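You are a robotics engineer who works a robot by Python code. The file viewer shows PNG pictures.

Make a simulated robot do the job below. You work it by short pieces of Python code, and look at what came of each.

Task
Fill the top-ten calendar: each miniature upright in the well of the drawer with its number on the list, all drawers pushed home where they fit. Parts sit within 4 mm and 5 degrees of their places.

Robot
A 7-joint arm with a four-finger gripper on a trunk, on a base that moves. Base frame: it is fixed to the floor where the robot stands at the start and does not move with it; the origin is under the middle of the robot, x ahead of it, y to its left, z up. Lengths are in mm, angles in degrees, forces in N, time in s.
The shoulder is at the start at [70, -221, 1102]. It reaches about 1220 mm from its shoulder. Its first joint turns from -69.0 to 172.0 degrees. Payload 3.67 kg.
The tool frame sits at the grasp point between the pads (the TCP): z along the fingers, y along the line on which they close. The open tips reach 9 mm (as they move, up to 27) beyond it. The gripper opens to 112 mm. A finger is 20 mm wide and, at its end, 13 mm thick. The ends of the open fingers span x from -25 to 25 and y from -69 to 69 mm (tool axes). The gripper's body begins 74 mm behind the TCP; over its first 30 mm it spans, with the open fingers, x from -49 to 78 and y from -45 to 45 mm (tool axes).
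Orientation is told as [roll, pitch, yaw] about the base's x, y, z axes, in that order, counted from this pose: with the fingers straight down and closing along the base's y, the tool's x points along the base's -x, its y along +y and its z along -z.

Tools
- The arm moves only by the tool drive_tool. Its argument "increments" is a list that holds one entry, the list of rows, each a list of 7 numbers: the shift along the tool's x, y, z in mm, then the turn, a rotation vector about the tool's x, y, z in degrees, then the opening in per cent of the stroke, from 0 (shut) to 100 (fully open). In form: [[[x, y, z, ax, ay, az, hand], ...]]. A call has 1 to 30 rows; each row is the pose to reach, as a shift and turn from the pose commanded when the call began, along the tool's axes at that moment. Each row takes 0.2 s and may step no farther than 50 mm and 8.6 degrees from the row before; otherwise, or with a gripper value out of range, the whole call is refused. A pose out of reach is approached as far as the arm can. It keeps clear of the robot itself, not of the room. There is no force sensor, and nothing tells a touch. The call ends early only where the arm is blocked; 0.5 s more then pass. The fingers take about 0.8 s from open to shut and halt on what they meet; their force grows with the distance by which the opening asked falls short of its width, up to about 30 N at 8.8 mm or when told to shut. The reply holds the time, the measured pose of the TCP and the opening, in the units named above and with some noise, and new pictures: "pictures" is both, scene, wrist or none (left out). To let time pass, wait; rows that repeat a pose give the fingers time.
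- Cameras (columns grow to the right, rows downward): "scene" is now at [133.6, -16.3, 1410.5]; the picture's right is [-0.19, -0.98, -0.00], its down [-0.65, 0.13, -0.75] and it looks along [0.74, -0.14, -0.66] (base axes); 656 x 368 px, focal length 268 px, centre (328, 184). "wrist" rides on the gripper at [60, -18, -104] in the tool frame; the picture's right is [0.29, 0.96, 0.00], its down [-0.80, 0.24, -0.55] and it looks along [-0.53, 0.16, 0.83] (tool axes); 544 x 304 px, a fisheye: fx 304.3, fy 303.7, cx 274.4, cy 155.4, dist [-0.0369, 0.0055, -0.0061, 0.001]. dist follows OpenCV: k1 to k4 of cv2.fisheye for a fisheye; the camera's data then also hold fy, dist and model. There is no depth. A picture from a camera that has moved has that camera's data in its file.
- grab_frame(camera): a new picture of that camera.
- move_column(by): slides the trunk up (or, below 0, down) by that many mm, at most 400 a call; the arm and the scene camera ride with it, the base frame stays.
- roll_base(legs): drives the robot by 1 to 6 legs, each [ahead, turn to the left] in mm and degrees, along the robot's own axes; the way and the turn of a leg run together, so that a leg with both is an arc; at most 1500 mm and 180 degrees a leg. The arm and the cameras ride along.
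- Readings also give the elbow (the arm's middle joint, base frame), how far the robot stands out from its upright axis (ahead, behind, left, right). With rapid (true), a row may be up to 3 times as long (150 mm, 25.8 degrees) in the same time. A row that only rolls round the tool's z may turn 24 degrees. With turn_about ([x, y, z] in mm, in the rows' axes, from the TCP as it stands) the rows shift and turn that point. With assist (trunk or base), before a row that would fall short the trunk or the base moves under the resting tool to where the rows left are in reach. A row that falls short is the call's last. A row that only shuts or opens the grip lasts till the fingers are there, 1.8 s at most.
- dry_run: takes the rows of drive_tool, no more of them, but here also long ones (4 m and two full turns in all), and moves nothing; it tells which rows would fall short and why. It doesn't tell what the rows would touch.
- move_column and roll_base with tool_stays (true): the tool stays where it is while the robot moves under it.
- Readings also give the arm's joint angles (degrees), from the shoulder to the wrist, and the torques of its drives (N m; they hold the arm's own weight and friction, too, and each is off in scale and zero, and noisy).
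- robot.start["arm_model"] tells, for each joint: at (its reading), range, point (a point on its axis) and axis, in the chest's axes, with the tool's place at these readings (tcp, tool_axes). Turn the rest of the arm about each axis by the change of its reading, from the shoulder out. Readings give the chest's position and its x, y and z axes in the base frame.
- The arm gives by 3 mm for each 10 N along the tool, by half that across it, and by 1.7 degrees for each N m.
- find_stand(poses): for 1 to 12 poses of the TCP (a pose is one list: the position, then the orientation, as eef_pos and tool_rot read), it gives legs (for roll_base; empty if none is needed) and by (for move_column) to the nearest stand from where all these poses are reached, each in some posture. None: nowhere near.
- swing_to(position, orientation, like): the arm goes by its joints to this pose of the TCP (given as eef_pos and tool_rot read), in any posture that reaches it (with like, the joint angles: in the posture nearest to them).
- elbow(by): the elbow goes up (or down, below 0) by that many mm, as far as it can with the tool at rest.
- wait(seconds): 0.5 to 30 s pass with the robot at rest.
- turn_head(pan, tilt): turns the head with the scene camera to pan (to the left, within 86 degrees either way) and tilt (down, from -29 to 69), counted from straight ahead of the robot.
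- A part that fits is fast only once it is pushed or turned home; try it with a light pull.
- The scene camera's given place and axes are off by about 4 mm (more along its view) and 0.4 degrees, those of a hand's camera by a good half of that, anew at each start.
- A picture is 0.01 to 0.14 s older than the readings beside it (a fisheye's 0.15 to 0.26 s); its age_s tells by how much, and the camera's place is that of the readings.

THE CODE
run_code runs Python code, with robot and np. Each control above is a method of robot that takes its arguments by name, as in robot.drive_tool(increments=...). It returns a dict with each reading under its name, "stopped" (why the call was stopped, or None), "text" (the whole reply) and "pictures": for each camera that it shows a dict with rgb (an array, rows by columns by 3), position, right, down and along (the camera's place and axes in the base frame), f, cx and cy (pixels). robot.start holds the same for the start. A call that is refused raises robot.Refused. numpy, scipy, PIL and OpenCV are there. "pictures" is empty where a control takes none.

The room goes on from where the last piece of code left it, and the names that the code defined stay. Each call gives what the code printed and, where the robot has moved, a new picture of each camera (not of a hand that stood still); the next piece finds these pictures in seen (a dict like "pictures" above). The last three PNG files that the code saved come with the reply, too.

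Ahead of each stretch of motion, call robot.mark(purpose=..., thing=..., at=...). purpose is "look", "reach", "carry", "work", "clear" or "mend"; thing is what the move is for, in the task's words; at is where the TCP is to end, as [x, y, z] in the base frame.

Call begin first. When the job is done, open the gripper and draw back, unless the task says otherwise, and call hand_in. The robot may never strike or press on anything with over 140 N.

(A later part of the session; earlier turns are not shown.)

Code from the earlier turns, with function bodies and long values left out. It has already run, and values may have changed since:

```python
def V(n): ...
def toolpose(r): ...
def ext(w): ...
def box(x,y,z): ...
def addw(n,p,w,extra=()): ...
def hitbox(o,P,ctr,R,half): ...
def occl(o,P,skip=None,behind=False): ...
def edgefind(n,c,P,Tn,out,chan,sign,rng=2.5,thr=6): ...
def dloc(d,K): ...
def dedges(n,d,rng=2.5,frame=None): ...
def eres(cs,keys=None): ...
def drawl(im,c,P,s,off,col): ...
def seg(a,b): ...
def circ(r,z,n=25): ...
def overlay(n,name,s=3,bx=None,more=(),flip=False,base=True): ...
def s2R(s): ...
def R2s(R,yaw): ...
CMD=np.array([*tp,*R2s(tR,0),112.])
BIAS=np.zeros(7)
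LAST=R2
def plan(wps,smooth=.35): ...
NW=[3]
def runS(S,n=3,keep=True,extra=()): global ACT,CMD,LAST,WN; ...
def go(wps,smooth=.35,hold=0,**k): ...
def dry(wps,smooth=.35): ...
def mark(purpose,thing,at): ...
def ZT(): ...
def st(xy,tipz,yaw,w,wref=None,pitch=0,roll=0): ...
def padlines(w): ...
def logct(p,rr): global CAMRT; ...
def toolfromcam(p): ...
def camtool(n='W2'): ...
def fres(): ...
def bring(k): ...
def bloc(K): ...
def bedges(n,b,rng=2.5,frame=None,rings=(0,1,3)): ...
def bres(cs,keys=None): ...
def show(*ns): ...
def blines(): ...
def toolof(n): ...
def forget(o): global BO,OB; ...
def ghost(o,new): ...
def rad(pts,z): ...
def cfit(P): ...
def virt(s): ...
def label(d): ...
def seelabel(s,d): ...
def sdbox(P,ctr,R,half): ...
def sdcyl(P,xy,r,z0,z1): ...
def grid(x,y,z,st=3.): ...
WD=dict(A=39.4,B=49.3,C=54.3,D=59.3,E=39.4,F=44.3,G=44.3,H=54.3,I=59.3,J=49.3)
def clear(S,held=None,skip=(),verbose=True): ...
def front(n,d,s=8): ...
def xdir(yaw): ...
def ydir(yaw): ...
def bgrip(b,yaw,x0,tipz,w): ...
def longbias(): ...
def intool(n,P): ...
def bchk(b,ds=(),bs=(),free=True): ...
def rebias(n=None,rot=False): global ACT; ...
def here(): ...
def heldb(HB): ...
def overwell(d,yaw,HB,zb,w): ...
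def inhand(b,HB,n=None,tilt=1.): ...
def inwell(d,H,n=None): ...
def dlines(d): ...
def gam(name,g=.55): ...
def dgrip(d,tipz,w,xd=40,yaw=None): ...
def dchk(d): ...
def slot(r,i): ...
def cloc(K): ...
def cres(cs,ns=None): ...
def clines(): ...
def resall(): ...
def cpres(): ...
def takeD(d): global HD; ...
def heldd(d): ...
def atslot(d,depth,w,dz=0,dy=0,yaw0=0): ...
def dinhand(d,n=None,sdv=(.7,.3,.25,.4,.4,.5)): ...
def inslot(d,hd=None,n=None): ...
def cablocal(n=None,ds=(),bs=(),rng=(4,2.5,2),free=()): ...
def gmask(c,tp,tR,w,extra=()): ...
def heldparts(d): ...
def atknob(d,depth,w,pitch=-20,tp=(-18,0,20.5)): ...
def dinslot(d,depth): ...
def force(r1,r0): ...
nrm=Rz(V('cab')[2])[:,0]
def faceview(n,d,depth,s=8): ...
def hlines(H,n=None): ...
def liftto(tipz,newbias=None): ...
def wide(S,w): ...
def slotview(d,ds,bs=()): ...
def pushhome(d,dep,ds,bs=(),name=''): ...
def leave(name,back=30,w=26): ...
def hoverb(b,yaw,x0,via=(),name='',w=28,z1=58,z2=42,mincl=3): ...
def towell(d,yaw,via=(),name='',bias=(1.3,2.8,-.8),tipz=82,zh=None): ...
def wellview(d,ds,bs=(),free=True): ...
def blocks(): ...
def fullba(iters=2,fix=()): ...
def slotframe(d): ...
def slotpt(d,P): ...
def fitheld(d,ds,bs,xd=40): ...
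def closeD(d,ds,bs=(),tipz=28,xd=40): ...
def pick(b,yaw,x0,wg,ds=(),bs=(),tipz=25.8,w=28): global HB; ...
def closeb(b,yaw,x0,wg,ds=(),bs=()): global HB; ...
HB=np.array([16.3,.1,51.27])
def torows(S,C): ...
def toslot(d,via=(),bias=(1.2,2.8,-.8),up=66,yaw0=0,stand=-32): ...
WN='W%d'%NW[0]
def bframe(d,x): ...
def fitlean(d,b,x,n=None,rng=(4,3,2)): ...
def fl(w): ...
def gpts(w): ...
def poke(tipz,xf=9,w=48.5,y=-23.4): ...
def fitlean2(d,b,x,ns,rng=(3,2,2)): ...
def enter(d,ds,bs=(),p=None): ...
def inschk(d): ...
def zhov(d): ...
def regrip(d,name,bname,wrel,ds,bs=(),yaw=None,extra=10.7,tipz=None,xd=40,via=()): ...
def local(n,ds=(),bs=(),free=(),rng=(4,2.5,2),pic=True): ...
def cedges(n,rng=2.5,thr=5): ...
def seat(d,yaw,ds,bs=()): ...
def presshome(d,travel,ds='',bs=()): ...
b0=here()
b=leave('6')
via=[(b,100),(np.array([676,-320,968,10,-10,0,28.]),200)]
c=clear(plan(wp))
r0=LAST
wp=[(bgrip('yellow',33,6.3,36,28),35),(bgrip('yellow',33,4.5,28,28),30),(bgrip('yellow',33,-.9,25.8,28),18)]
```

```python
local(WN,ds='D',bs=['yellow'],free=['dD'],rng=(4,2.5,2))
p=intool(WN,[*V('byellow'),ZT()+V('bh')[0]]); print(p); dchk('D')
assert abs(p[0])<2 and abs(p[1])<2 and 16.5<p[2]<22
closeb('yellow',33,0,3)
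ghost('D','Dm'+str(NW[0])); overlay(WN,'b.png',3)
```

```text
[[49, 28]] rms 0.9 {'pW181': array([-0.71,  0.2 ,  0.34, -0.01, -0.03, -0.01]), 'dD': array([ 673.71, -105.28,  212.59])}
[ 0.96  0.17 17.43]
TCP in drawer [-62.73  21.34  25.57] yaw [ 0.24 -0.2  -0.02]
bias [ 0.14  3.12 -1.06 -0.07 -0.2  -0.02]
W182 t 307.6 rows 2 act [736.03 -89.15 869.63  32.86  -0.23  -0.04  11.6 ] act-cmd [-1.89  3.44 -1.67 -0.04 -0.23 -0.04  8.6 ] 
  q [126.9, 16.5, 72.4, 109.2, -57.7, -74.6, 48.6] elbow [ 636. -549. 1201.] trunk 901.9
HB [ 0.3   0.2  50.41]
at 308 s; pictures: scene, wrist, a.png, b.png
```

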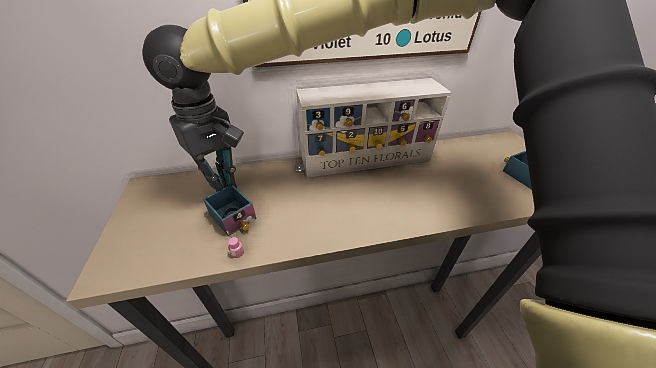

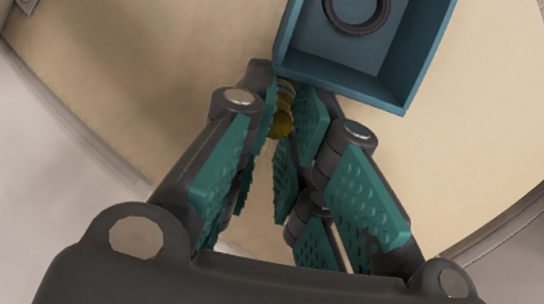

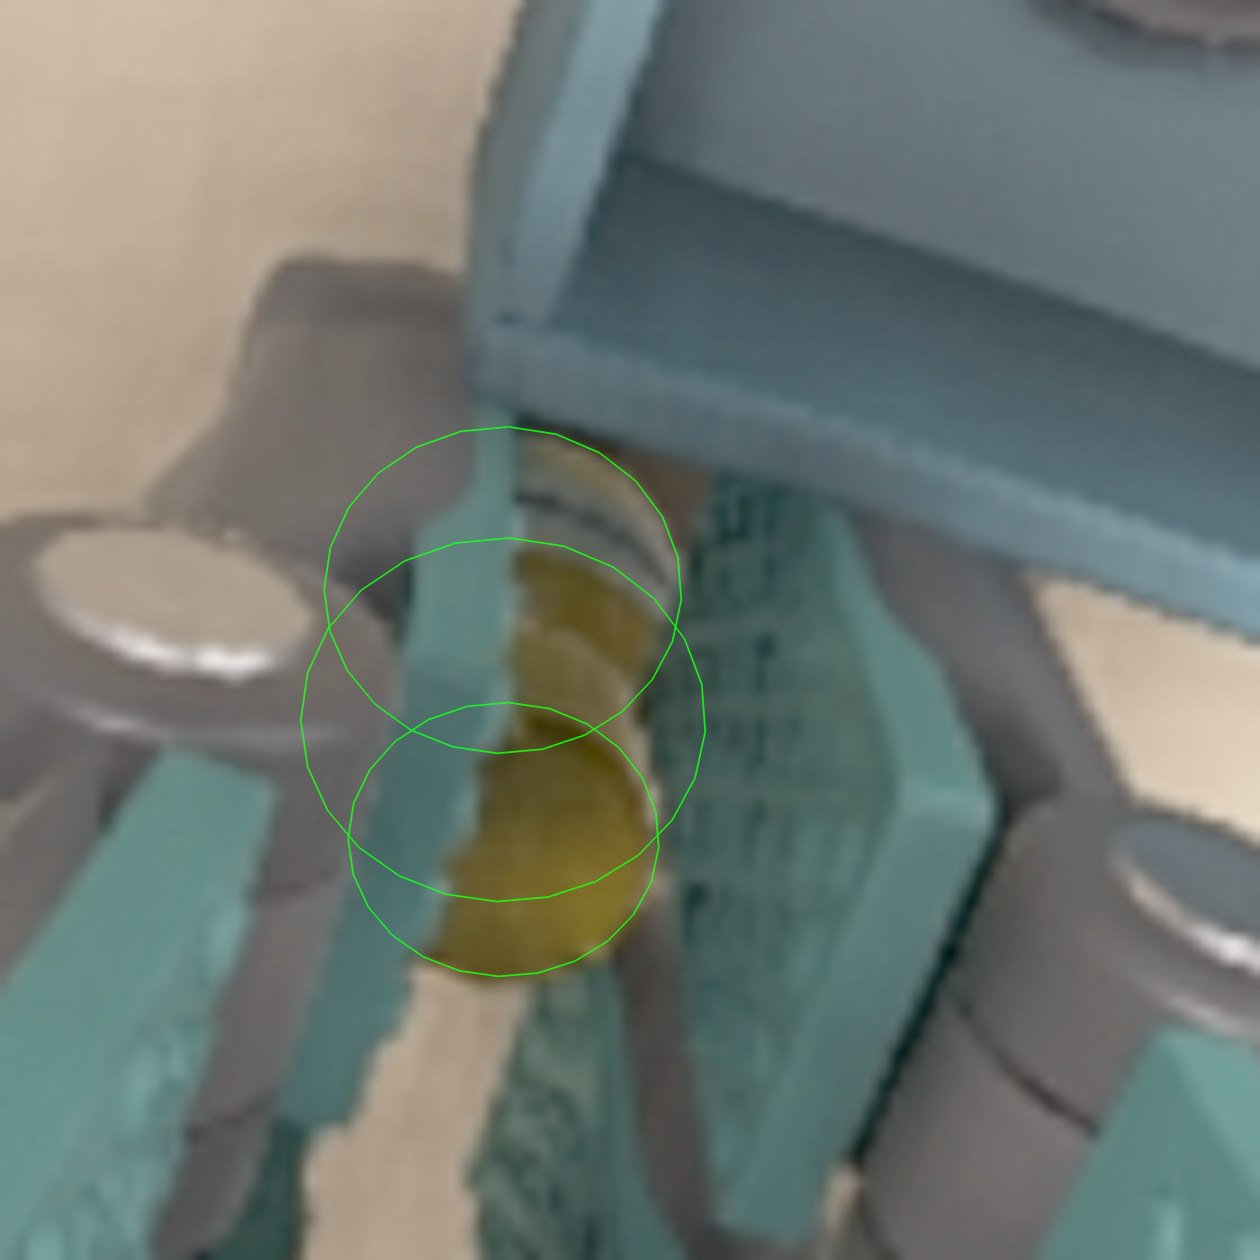

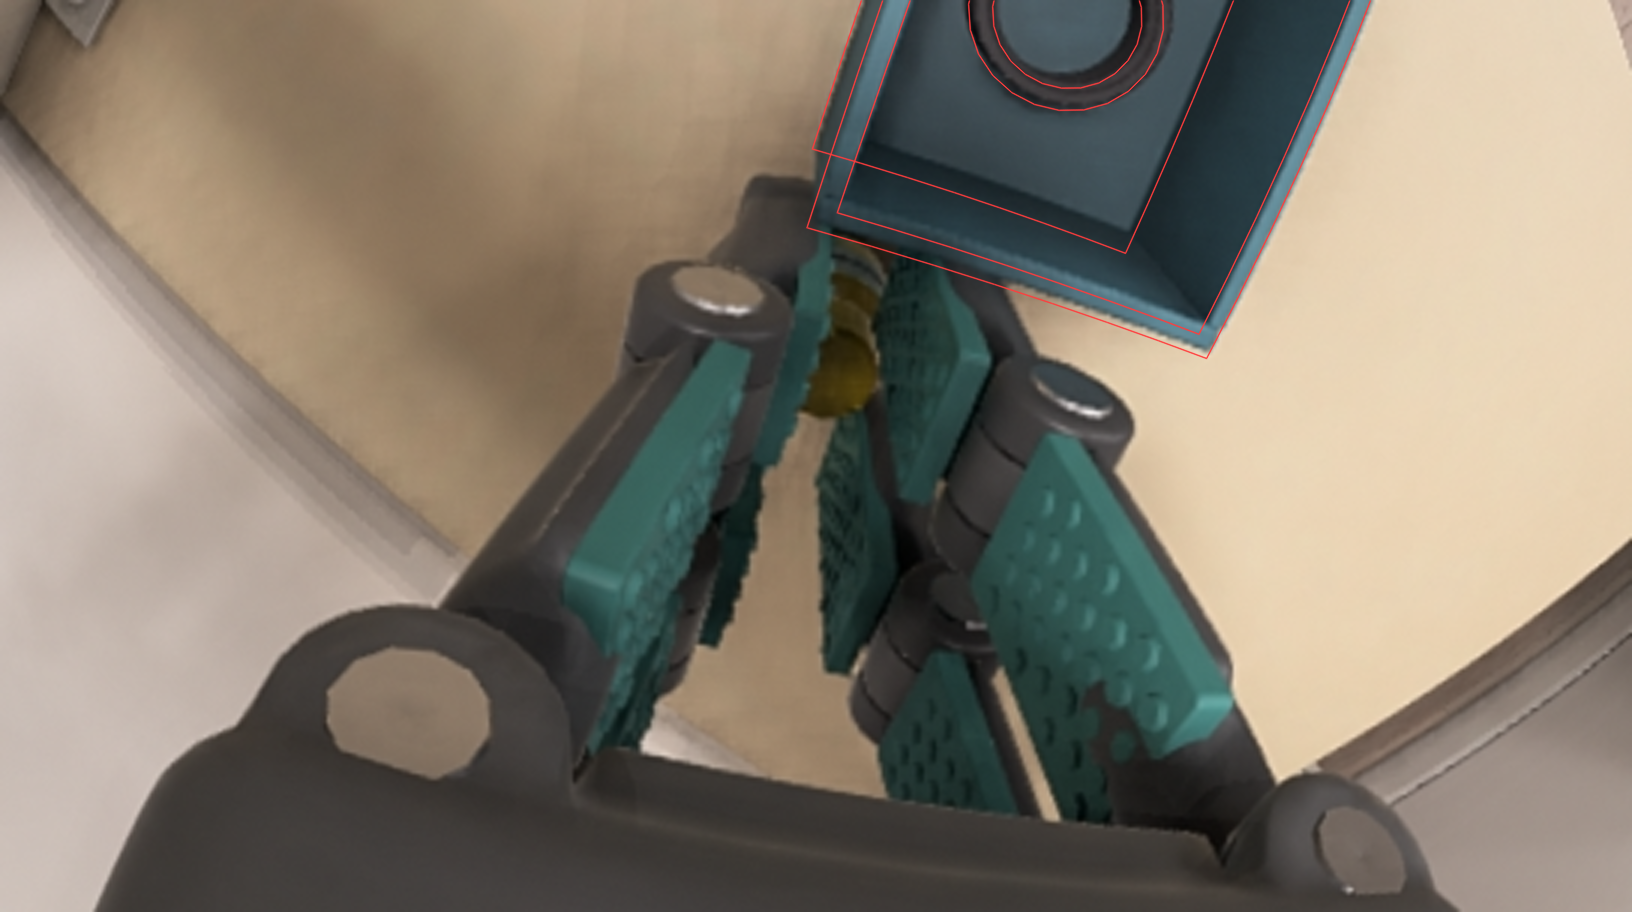

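```python
local(WN,ds='D',rng=(5,3,2)); rebias()
d='D'; h=V('sD')[1]; w=CMD[6]; yaw=32.6
a=liftto(74,(-.8,3,-.8)); a[:2]-=2.5*xdir(yaw)
wp=[(a,140),(overwell(d,yaw,HB,h+12,w),200),(overwell(d,yaw,HB,zhov(d),w),60)]
S=plan(wp); clear(wide(S,11.6),heldb(HB)); print(clear(wide(S[2:],11.6),heldb(HB))); clear(overwell(d,yaw,HB,3,16.5)-BIAS); dry(wp); print(S.round(1), zhov(d))
```

```text
[[46]] rms 1.15 {'pW182': array([-0.62,  0.81,  0.75, -0.03, -0.03, -0.01])}
bias [-0.64  3.88 -1.8  -0.04 -0.27 -0.06]
clearance {'D': (0.1, 0), 'table': (8.9, 0)}
clearance {'D': (6.8, 0), 'table': (21.3, 5)}
{'D': (6.8, 0), 'table': (21.3, 5)}
clearance {'D': (2.4, 0)}
8 rows
every row is in reach
[[ 738.3  -92.4  879.6   32.9    0.     0.     3. ]
 [ 738.6  -91.9  902.2   32.9    0.     0.     3. ]
 [ 723.9  -95.5  919.6   32.8    0.     0.     3. ]
 [ 692.7 -103.6  923.    32.6    0.     0.     3. ]
 [ 676.  -107.9  917.1   32.5    0.     0.     3. ]
 [ 675.  -108.2  905.5   32.5    0.     0.     3. ]
 [ 675.  -108.2  895.6   32.5    0.     0.     3. ]
 [ 675.  -108.2  892.1   32.5    0.     0.     3. ]] 21.32778208259157
at 308 s; pictures: scene, wrist
```

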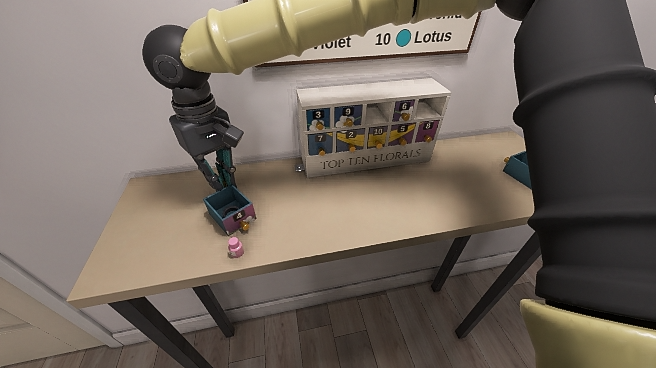

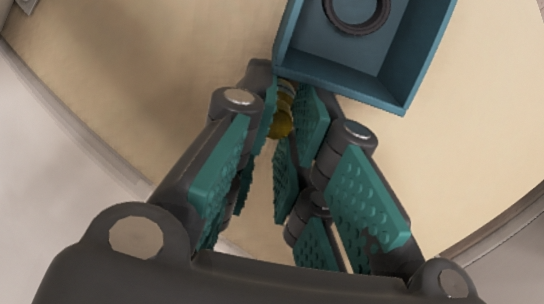

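```python
a[2]+=5
wp=[(a,140),(overwell(d,yaw,HB,h+12,w),200),(overwell(d,yaw,HB,zhov(d),w),60)]
mark('carry','yellow Jasmine (4) into the well of drawer 4',overwell(d,yaw,HB,3,w)); go(wp,extra=[heldb(HB)])
ghost('D','Dl'+str(NW[0]))
p=wellview('D','',['pink']); dchk('D'); overlay(WN,'b.png',3)
```

```text
W183 t 309.9 rows 9 act [ 675.1  -104.88  890.86   32.42   -0.06   -0.02   11.6 ] act-cmd [ 0.06  3.3  -1.2  -0.08 -0.06 -0.02  8.6 ] 
  q [130.6, 19.1, 74.6, 116.4, -55.1, -74.3, 53.3] elbow [ 608. -568. 1221.] trunk 903.3
[[29, 0]] rms 0.46 {'pW183': array([ 0.  , -0.15,  0.22,  0.  , -0.  , -0.  ]), 'dD': array([ 673.31, -105.98,  212.07])}
bottle bottom rel. well [-1.65 -0.16 20.66] yaw [-179.65   -0.06   -0.02]
TCP in drawer [-2.1   0.02 45.92] yaw [ 0.35 -0.06 -0.02]
at 310 s; pictures: scene, wrist, a.png, b.png
```

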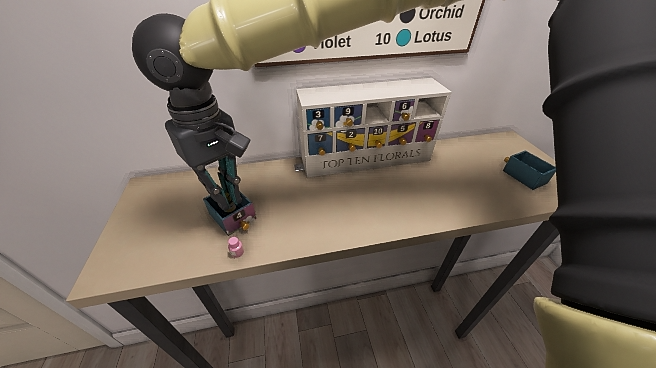

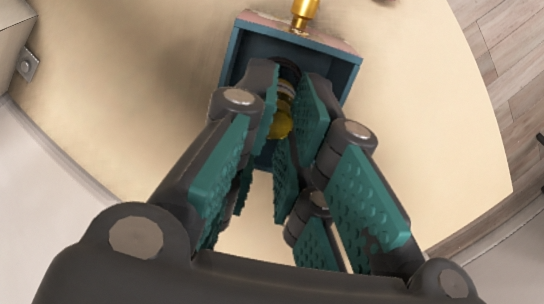

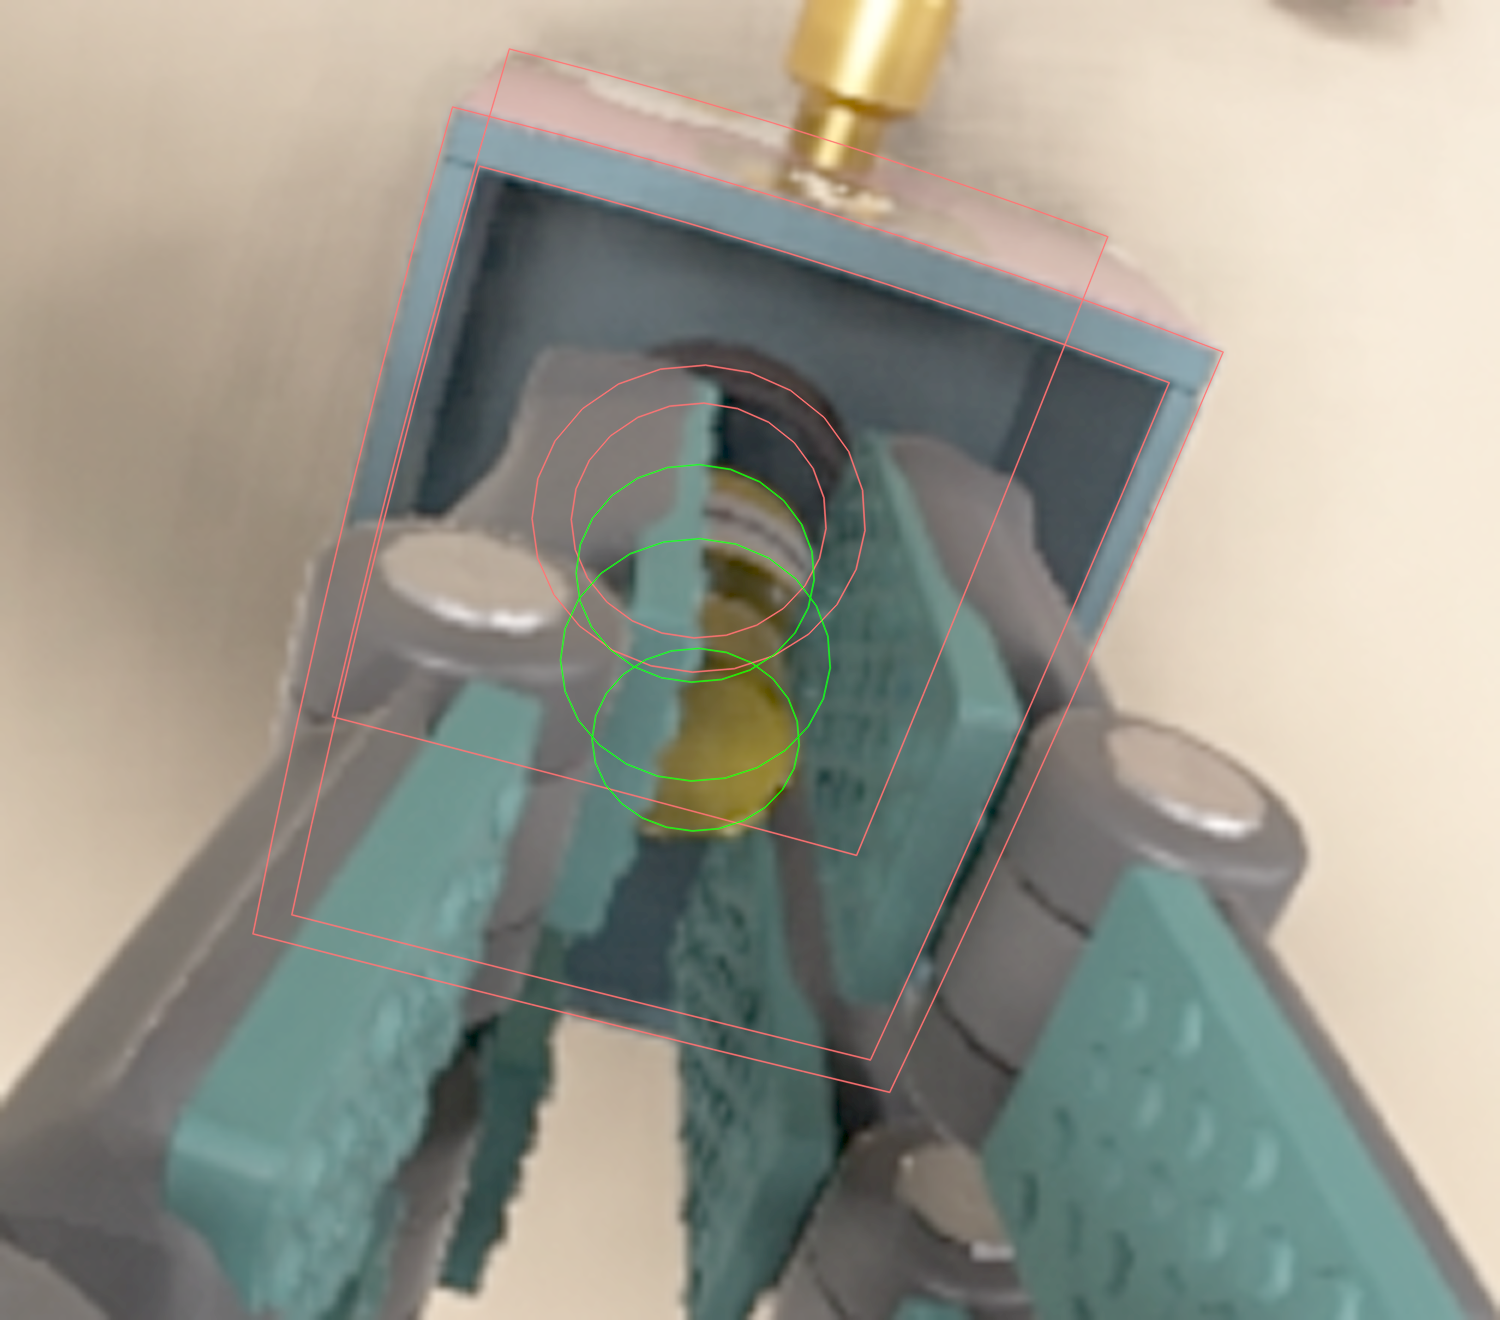

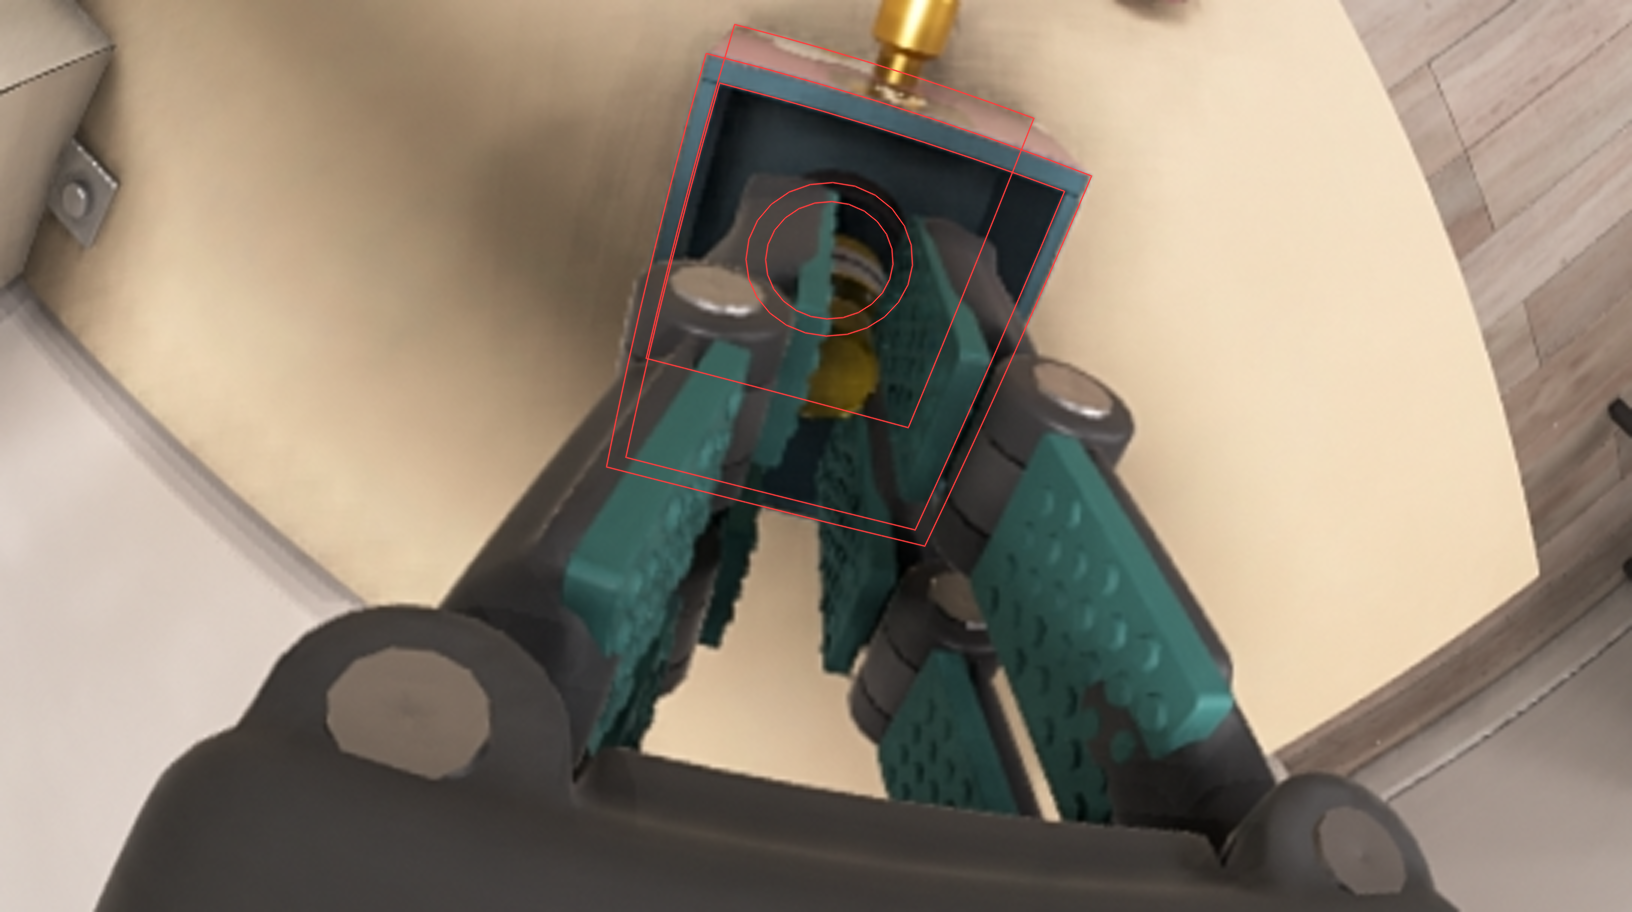

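```python
seat('D',32.1,'',[]); dchk('D'); clear(np.r_[here()[:6],16.8]-BIAS)
```

```text
bottle bottom rel. well [-1.65 -0.16 20.66] yaw [-179.65   -0.06   -0.02]
bias [ 0.06  3.3  -1.47 -0.08 -0.06 -0.02]
W184 t 310.7 rows 2 act [ 673.48 -106.02  885.39   32.42   -0.1    -0.06   11.6 ] act-cmd [-0.29  3.16 -1.51  0.42 -0.1  -0.06  8.6 ] 
  q [130.6, 19.1, 74.2, 116.8, -55.4, -73.7, 53.6] elbow [ 609. -572. 1222.] trunk 903.3
[[27]] rms 0.54 {'pW184': array([ 0.27,  0.74,  0.14, -0.03,  0.  ,  0.01]), 'dD': array([ 673.24, -105.91,  212.36])}
bottle bottom rel. well [-0.39 -0.43 15.78] yaw [-179.95   -0.13   -0.04]
bias [-0.02  3.91 -1.19  0.41 -0.13 -0.04]
W185 t 311.7 rows 4 act [ 675.03 -107.65  874.16   31.91   -0.15   -0.     11.6 ] act-cmd [ 1.24  1.91  0.04 -0.09 -0.15 -0.    8.6 ] 
  q [130.3, 18.9, 73.3, 117.3, -56.1, -72.6, 54.3] elbow [ 613. -567. 1222.] trunk 903.2
[[26]] rms 0.53 {'pW185': array([-0.  ,  0.09, -0.14, -0.  ,  0.  ,  0.  ]), 'dD': array([ 673.69, -107.9 ,  212.56])}
bottle bottom rel. well [-0.89  0.31  4.39] yaw [-180.65   -0.15    0.  ]
force [ 0.3  0.3 -0.9]
TCP in drawer [-1.26  0.51 29.66] yaw [-0.65 -0.15  0.  ]
clearance {'D': (0.9, 0)}
at 312 s; pictures: scene, wrist, a.png
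```

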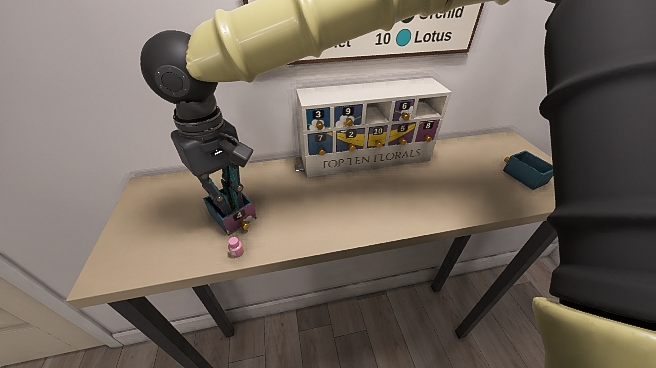

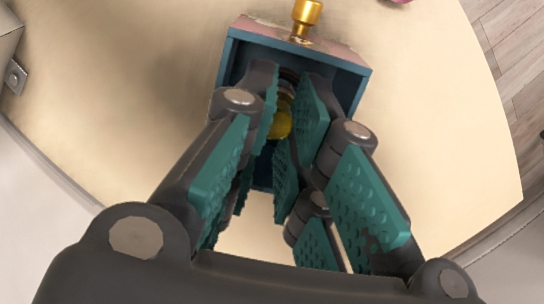

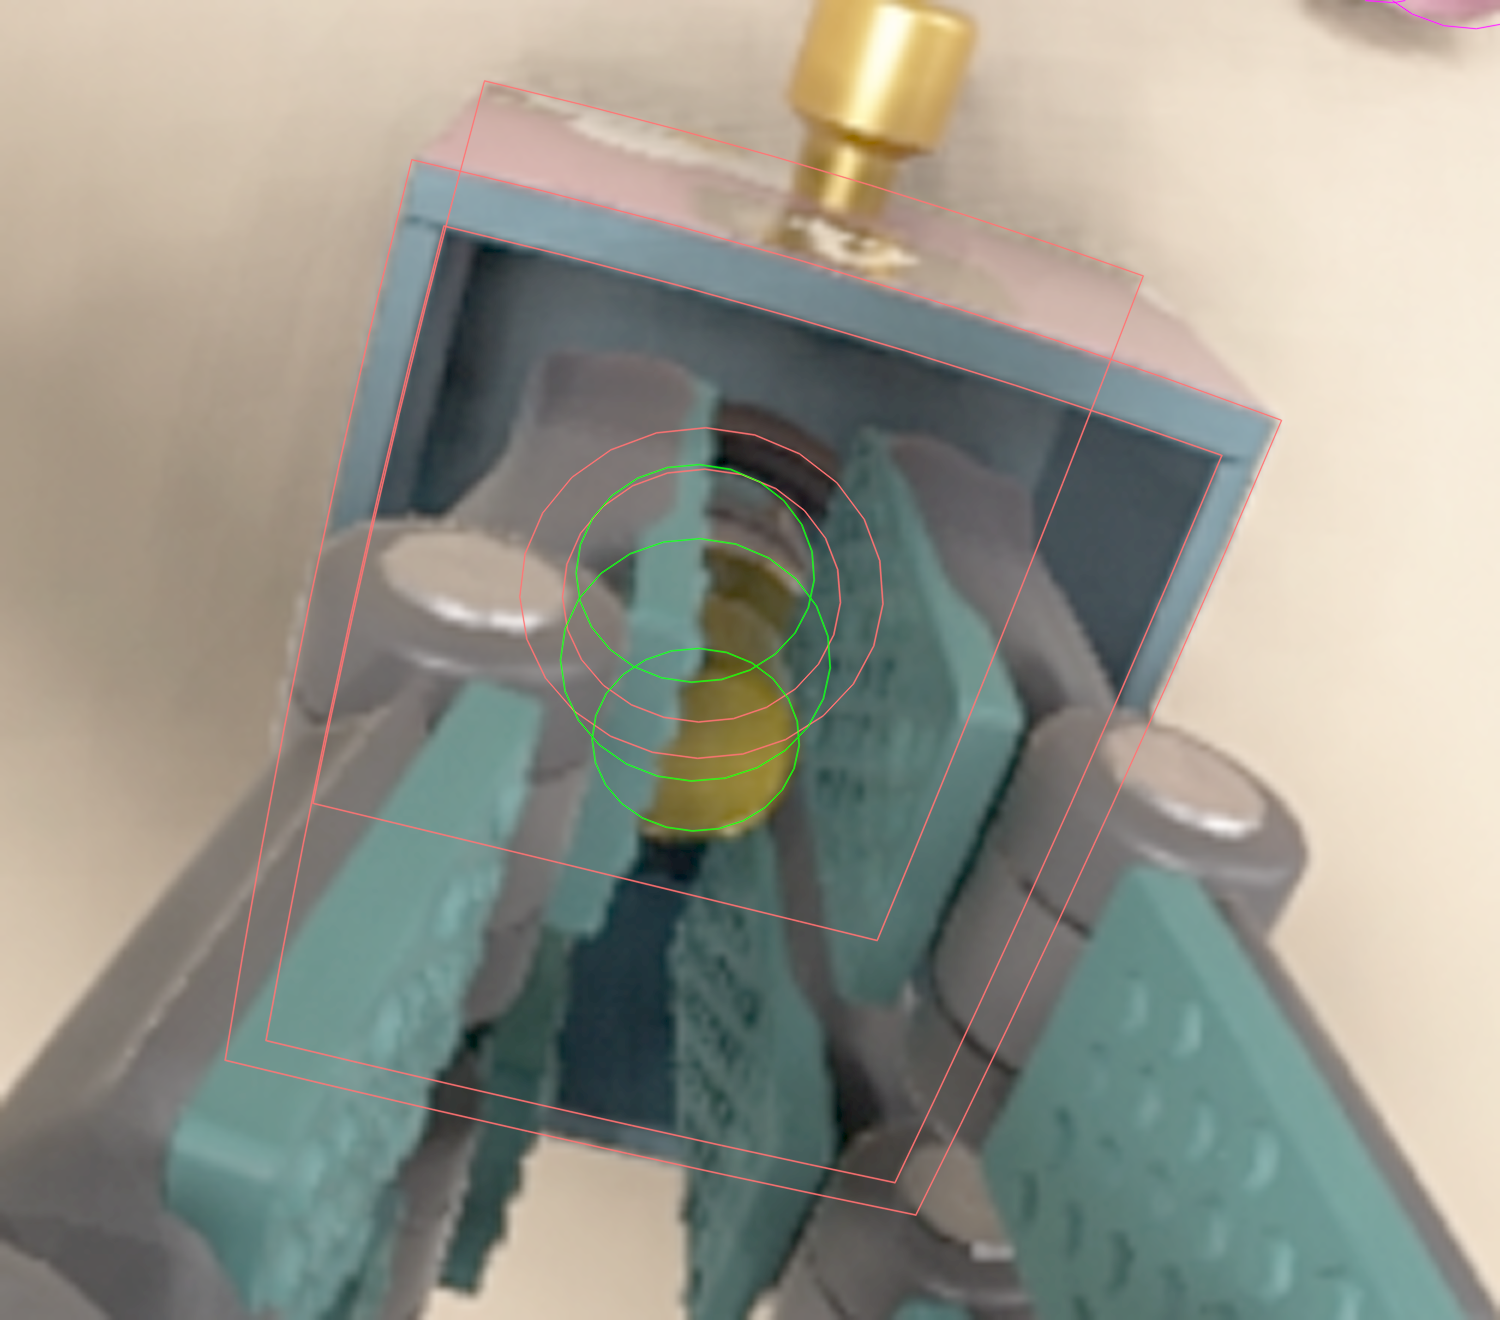

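```python
regrip('D','4','yellow Jasmine (4)',16.5,'',['pink'],yaw=32.6,xd=40)
```

```text
bias [ 1.24  1.91  0.21 -0.09 -0.15  0.  ]
clearance {'D': (2.4, 0)}
W186 t 312.4 rows 1 act [ 675.4  -107.92  873.86   31.92   -0.14    0.04   16.6 ] act-cmd [ 1.61  1.64 -0.97 -0.08 -0.14  0.04  0.1 ] 
  q [130.2, 18.9, 73.3, 117.3, -56.1, -72.6, 54.3] elbow [ 613. -567. 1222.] trunk 903.3
clearance {'D': (3.3, 0), 'pink': (16.3, 5)}
clearance {'D': (5.1, 0), 'pink': (3.8, 0), 'table': (21.8, 0)}
W187 t 314.1 rows 6 act [ 638.22 -128.44  889.69   32.32   -0.25    0.08   69.8 ] act-cmd [-0.52  2.9  -0.6  -0.14 -0.25  0.08 -0.2 ] 
  q [132.4, 22.0, 75.0, 122.1, -54.6, -73.0, 55.9] elbow [ 593. -594. 1230.] trunk 903.6
[[59, 40]] rms 0.53 {'pW187': array([-1.02,  0.22,  0.18, -0.04, -0.05, -0.02]), 'dD': array([ 673.74, -106.54,  212.66])}
TCP in drawer [41.08  0.25 45.03] yaw [-0.35 -0.3   0.05]
at 314 s; pictures: scene, wrist, b.png, c.png
```

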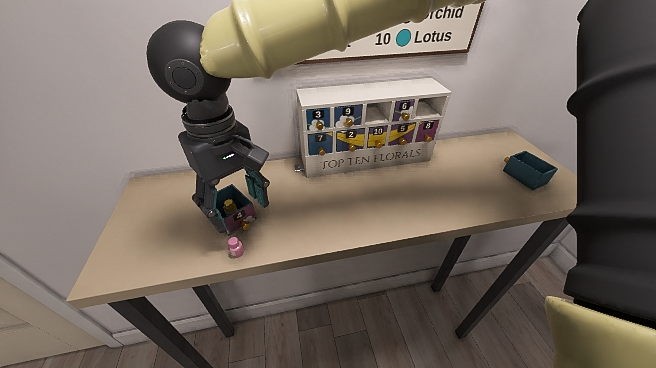

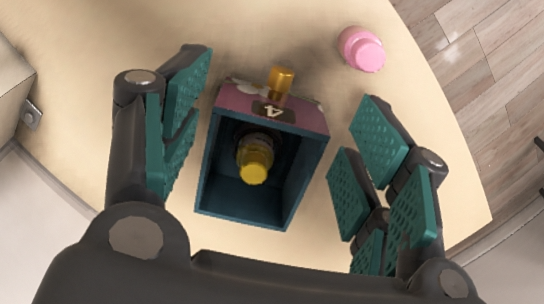

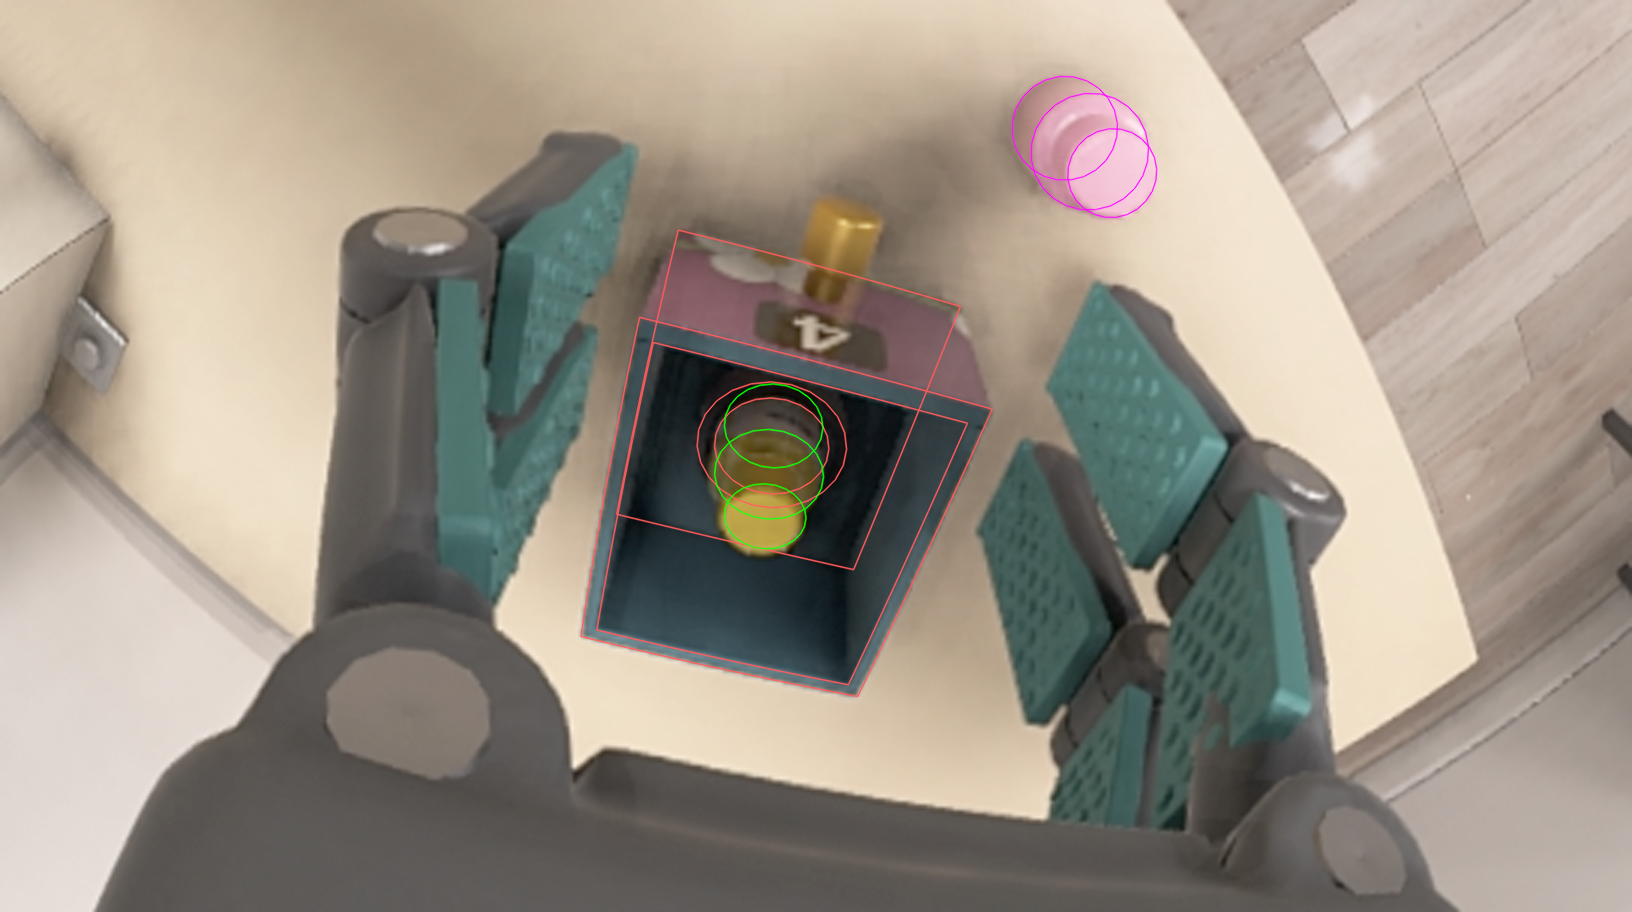

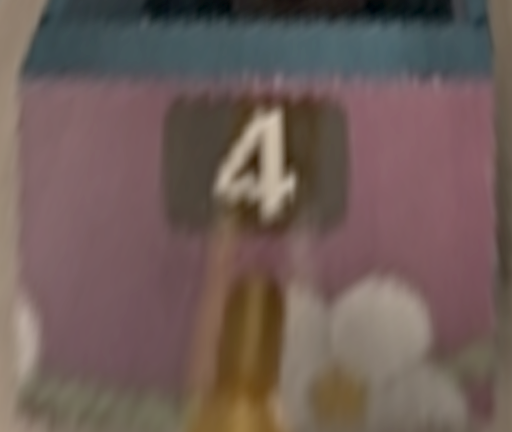

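```python
rebias(); c=clear(dgrip('D',22,CMD[6],40)-BIAS); assert min(v[0] for v in c.values())>3
closeD('D','',['pink'],tipz=22); print(HD, LAST['gripper_width'])
z=ZT()+22+110+ext(WD['D'])
wp=toslot('D',via=[(np.array([648,-250,z,12,0,0,WD['D']-8.5]),200),(np.array([655,-480,z,0,0,0,WD['D']-8.5]),200)],up=70)
print(plan(wp).round(0))
```

```text
bias [ 0.55  2.43 -0.59 -0.15 -0.3   0.05]
clearance {'D': (5.1, 0), 'pink': (5.0, 0), 'table': (23.7, 0)}
bias [ 0.55  2.43 -0.59 -0.15 -0.3   0.05]
W188 t 315.9 rows 6 act [ 639.82 -127.95  866.58   32.85   -0.31    0.17   60.1 ] act-cmd [ 0.3   2.6  -0.68  0.29 -0.31  0.17  9.3 ] 
  q [131.1, 21.4, 73.8, 123.2, -56.7, -71.3, 56.6] elbow [ 602. -590. 1220.] trunk 903.4
[[43]] rms 0.51 {'pW188': array([ 0.07, -0.82,  0.11,  0.02,  0.01, -0.01])}
[[37, 43]] rms 0.51 {'pW188': array([ 0.01, -0.79, -0.1 ,  0.01,  0.  , -0.01]), 'dD': array([ 674.04, -105.77,  212.65])}
TCP in drawer [41.49  0.41 21.55] yaw [ 0.21 -0.3   0.17]
HD [-41.24   0.11  46.92] [0.17 0.3  0.21]
(array([-41.24,   0.11,  46.92]), array([[ 1.  ,  0.  , -0.01],
       [ 0.  , -1.  ,  0.  ],
       [-0.01, -0.  , -1.  ]])) 60.1
bias [-0.18  2.06 -1.04  0.3  -0.3   0.17]
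clearance {'pink': (9.1, 0), 'table': (7.9, 0), 'knobG': (10.1, 6), 'knobC': (9.7, 8), 'knobE': (9.4, 10), 'cab': (4.5, 17)}
18 rows
every row is in reach
[[ 640. -131.  875.   33.    0.    0.   51.]
 [ 640. -131.  898.   33.    0.    0.   51.]
 [ 640. -133.  924.   32.    0.    0.   51.]
 [ 641. -153.  943.   29.    0.    0.   51.]
 [ 643. -188.  956.   23.    0.    0.   51.]
 [ 645. -225.  968.   17.    0.    0.   51.]
 [ 647. -263.  976.   12.    0.    0.   51.]
 [ 648. -301.  977.    9.    0.    0.   51.]
 [ 649. -340.  977.    7.    0.    0.   51.]
 [ 651. -379.  977.    5.    0.    0.   51.]
 [ 652. -418.  977.    3.    0.    0.   51.]
 [ 653. -457.  978.    1.   -0.    0.   51.]
 [ 652. -496.  981.    0.   -0.    0.   51.]
 [ 652. -525.  987.    0.   -0.    0.   51.]
 [ 658. -533.  988.    0.   -0.    0.   51.]
 [ 667. -533.  988.    0.   -0.    0.   51.]
 [ 674. -533.  988.    0.   -0.    0.   51.]
 [ 677. -533.  988.    0.   -0.    0.   51.]]
at 316 s; pictures: scene, wrist, c.png
```

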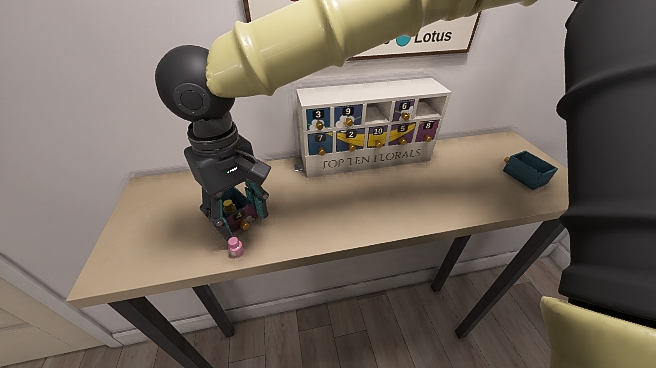

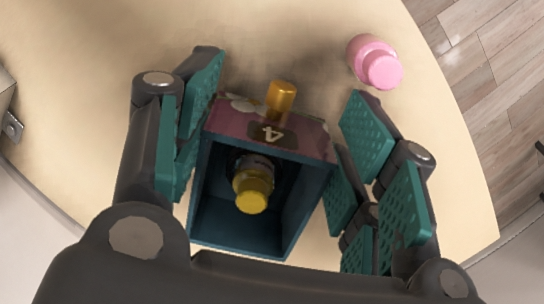

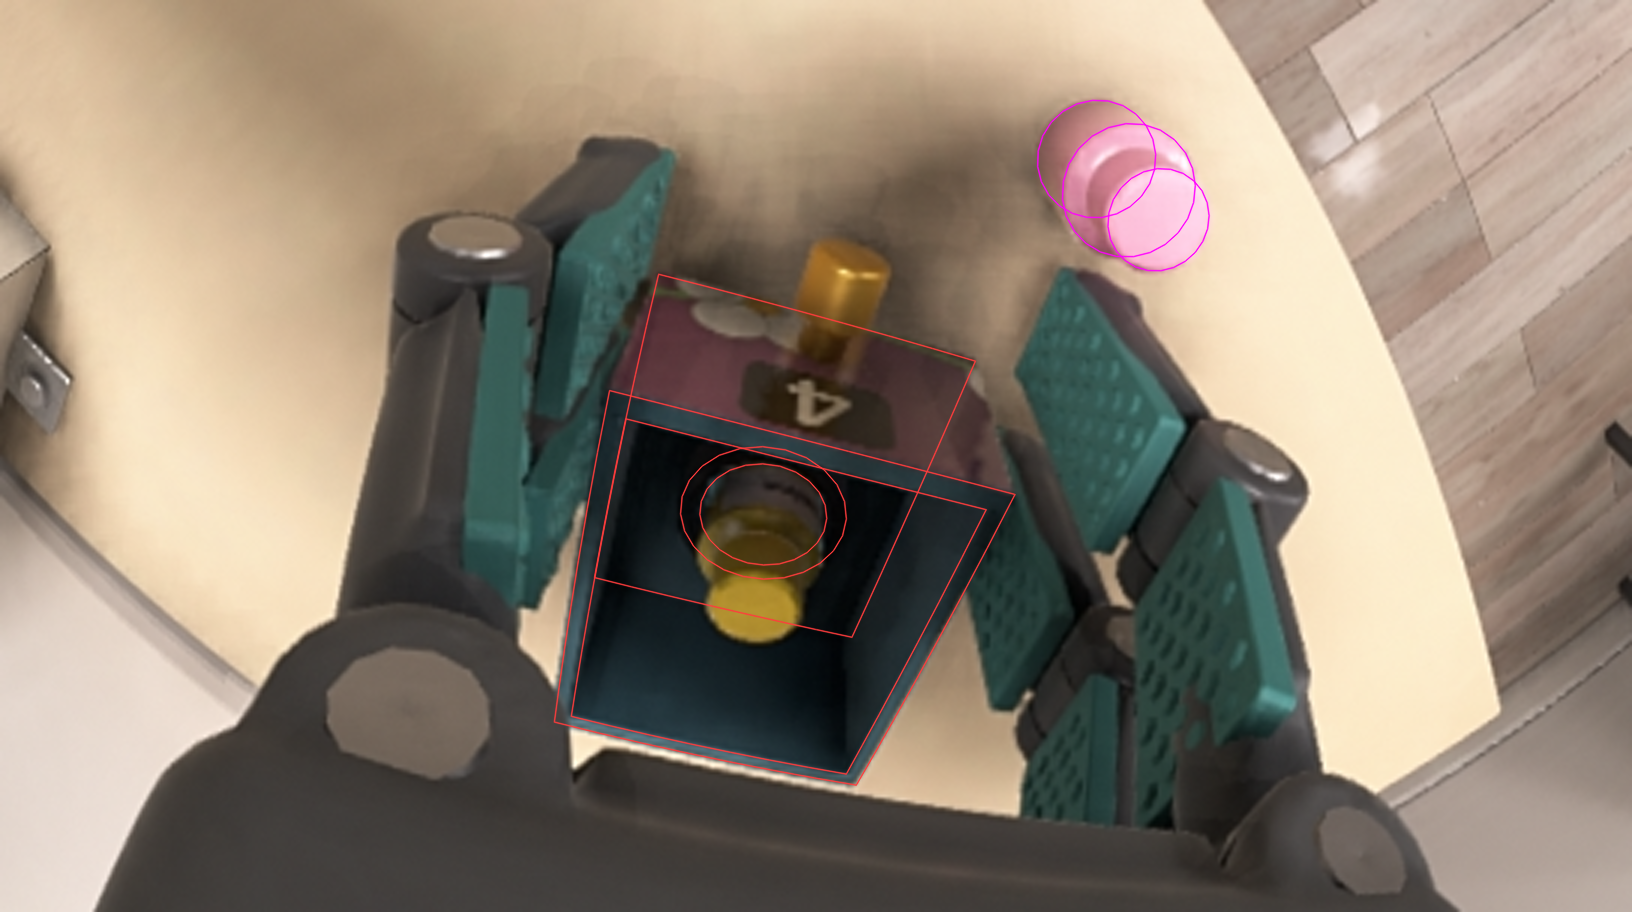

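```python
mark('carry','drawer 4 into its opening',atslot('D',48,40)); go(wp,extra=heldparts('D')); dinhand('D'); p=slotview('D','J',[])
```

```text
W189 t 319.9 rows 18 act [ 676.72 -529.82  986.5     0.24   -0.37    0.33   60.1 ] act-cmd [ 0.07  3.23 -1.62 -0.09 -0.07  0.16  9.3 ] 
  q [146.7, 64.7, 63.3, 121.1, -57.7, -100.0, 52.3] elbow [ 363. -885. 1105.] trunk 903.1
drawer in hand 38 [ 0.01  0.12 -0.03  0.14  0.04  0.06] rms 0.43
[23, 48] rms 0.71 [-0.24  0.68 -1.1  -0.04 -0.01  0.08] sd [0.27 0.21 0.2  0.04 0.04 0.02]
back of drawer rel. slot (depth,y,z) [-5.46 -0.13  0.34] rot [ 0.21 -0.09 -0.36]
at 320 s; pictures: scene, wrist, a.png
```

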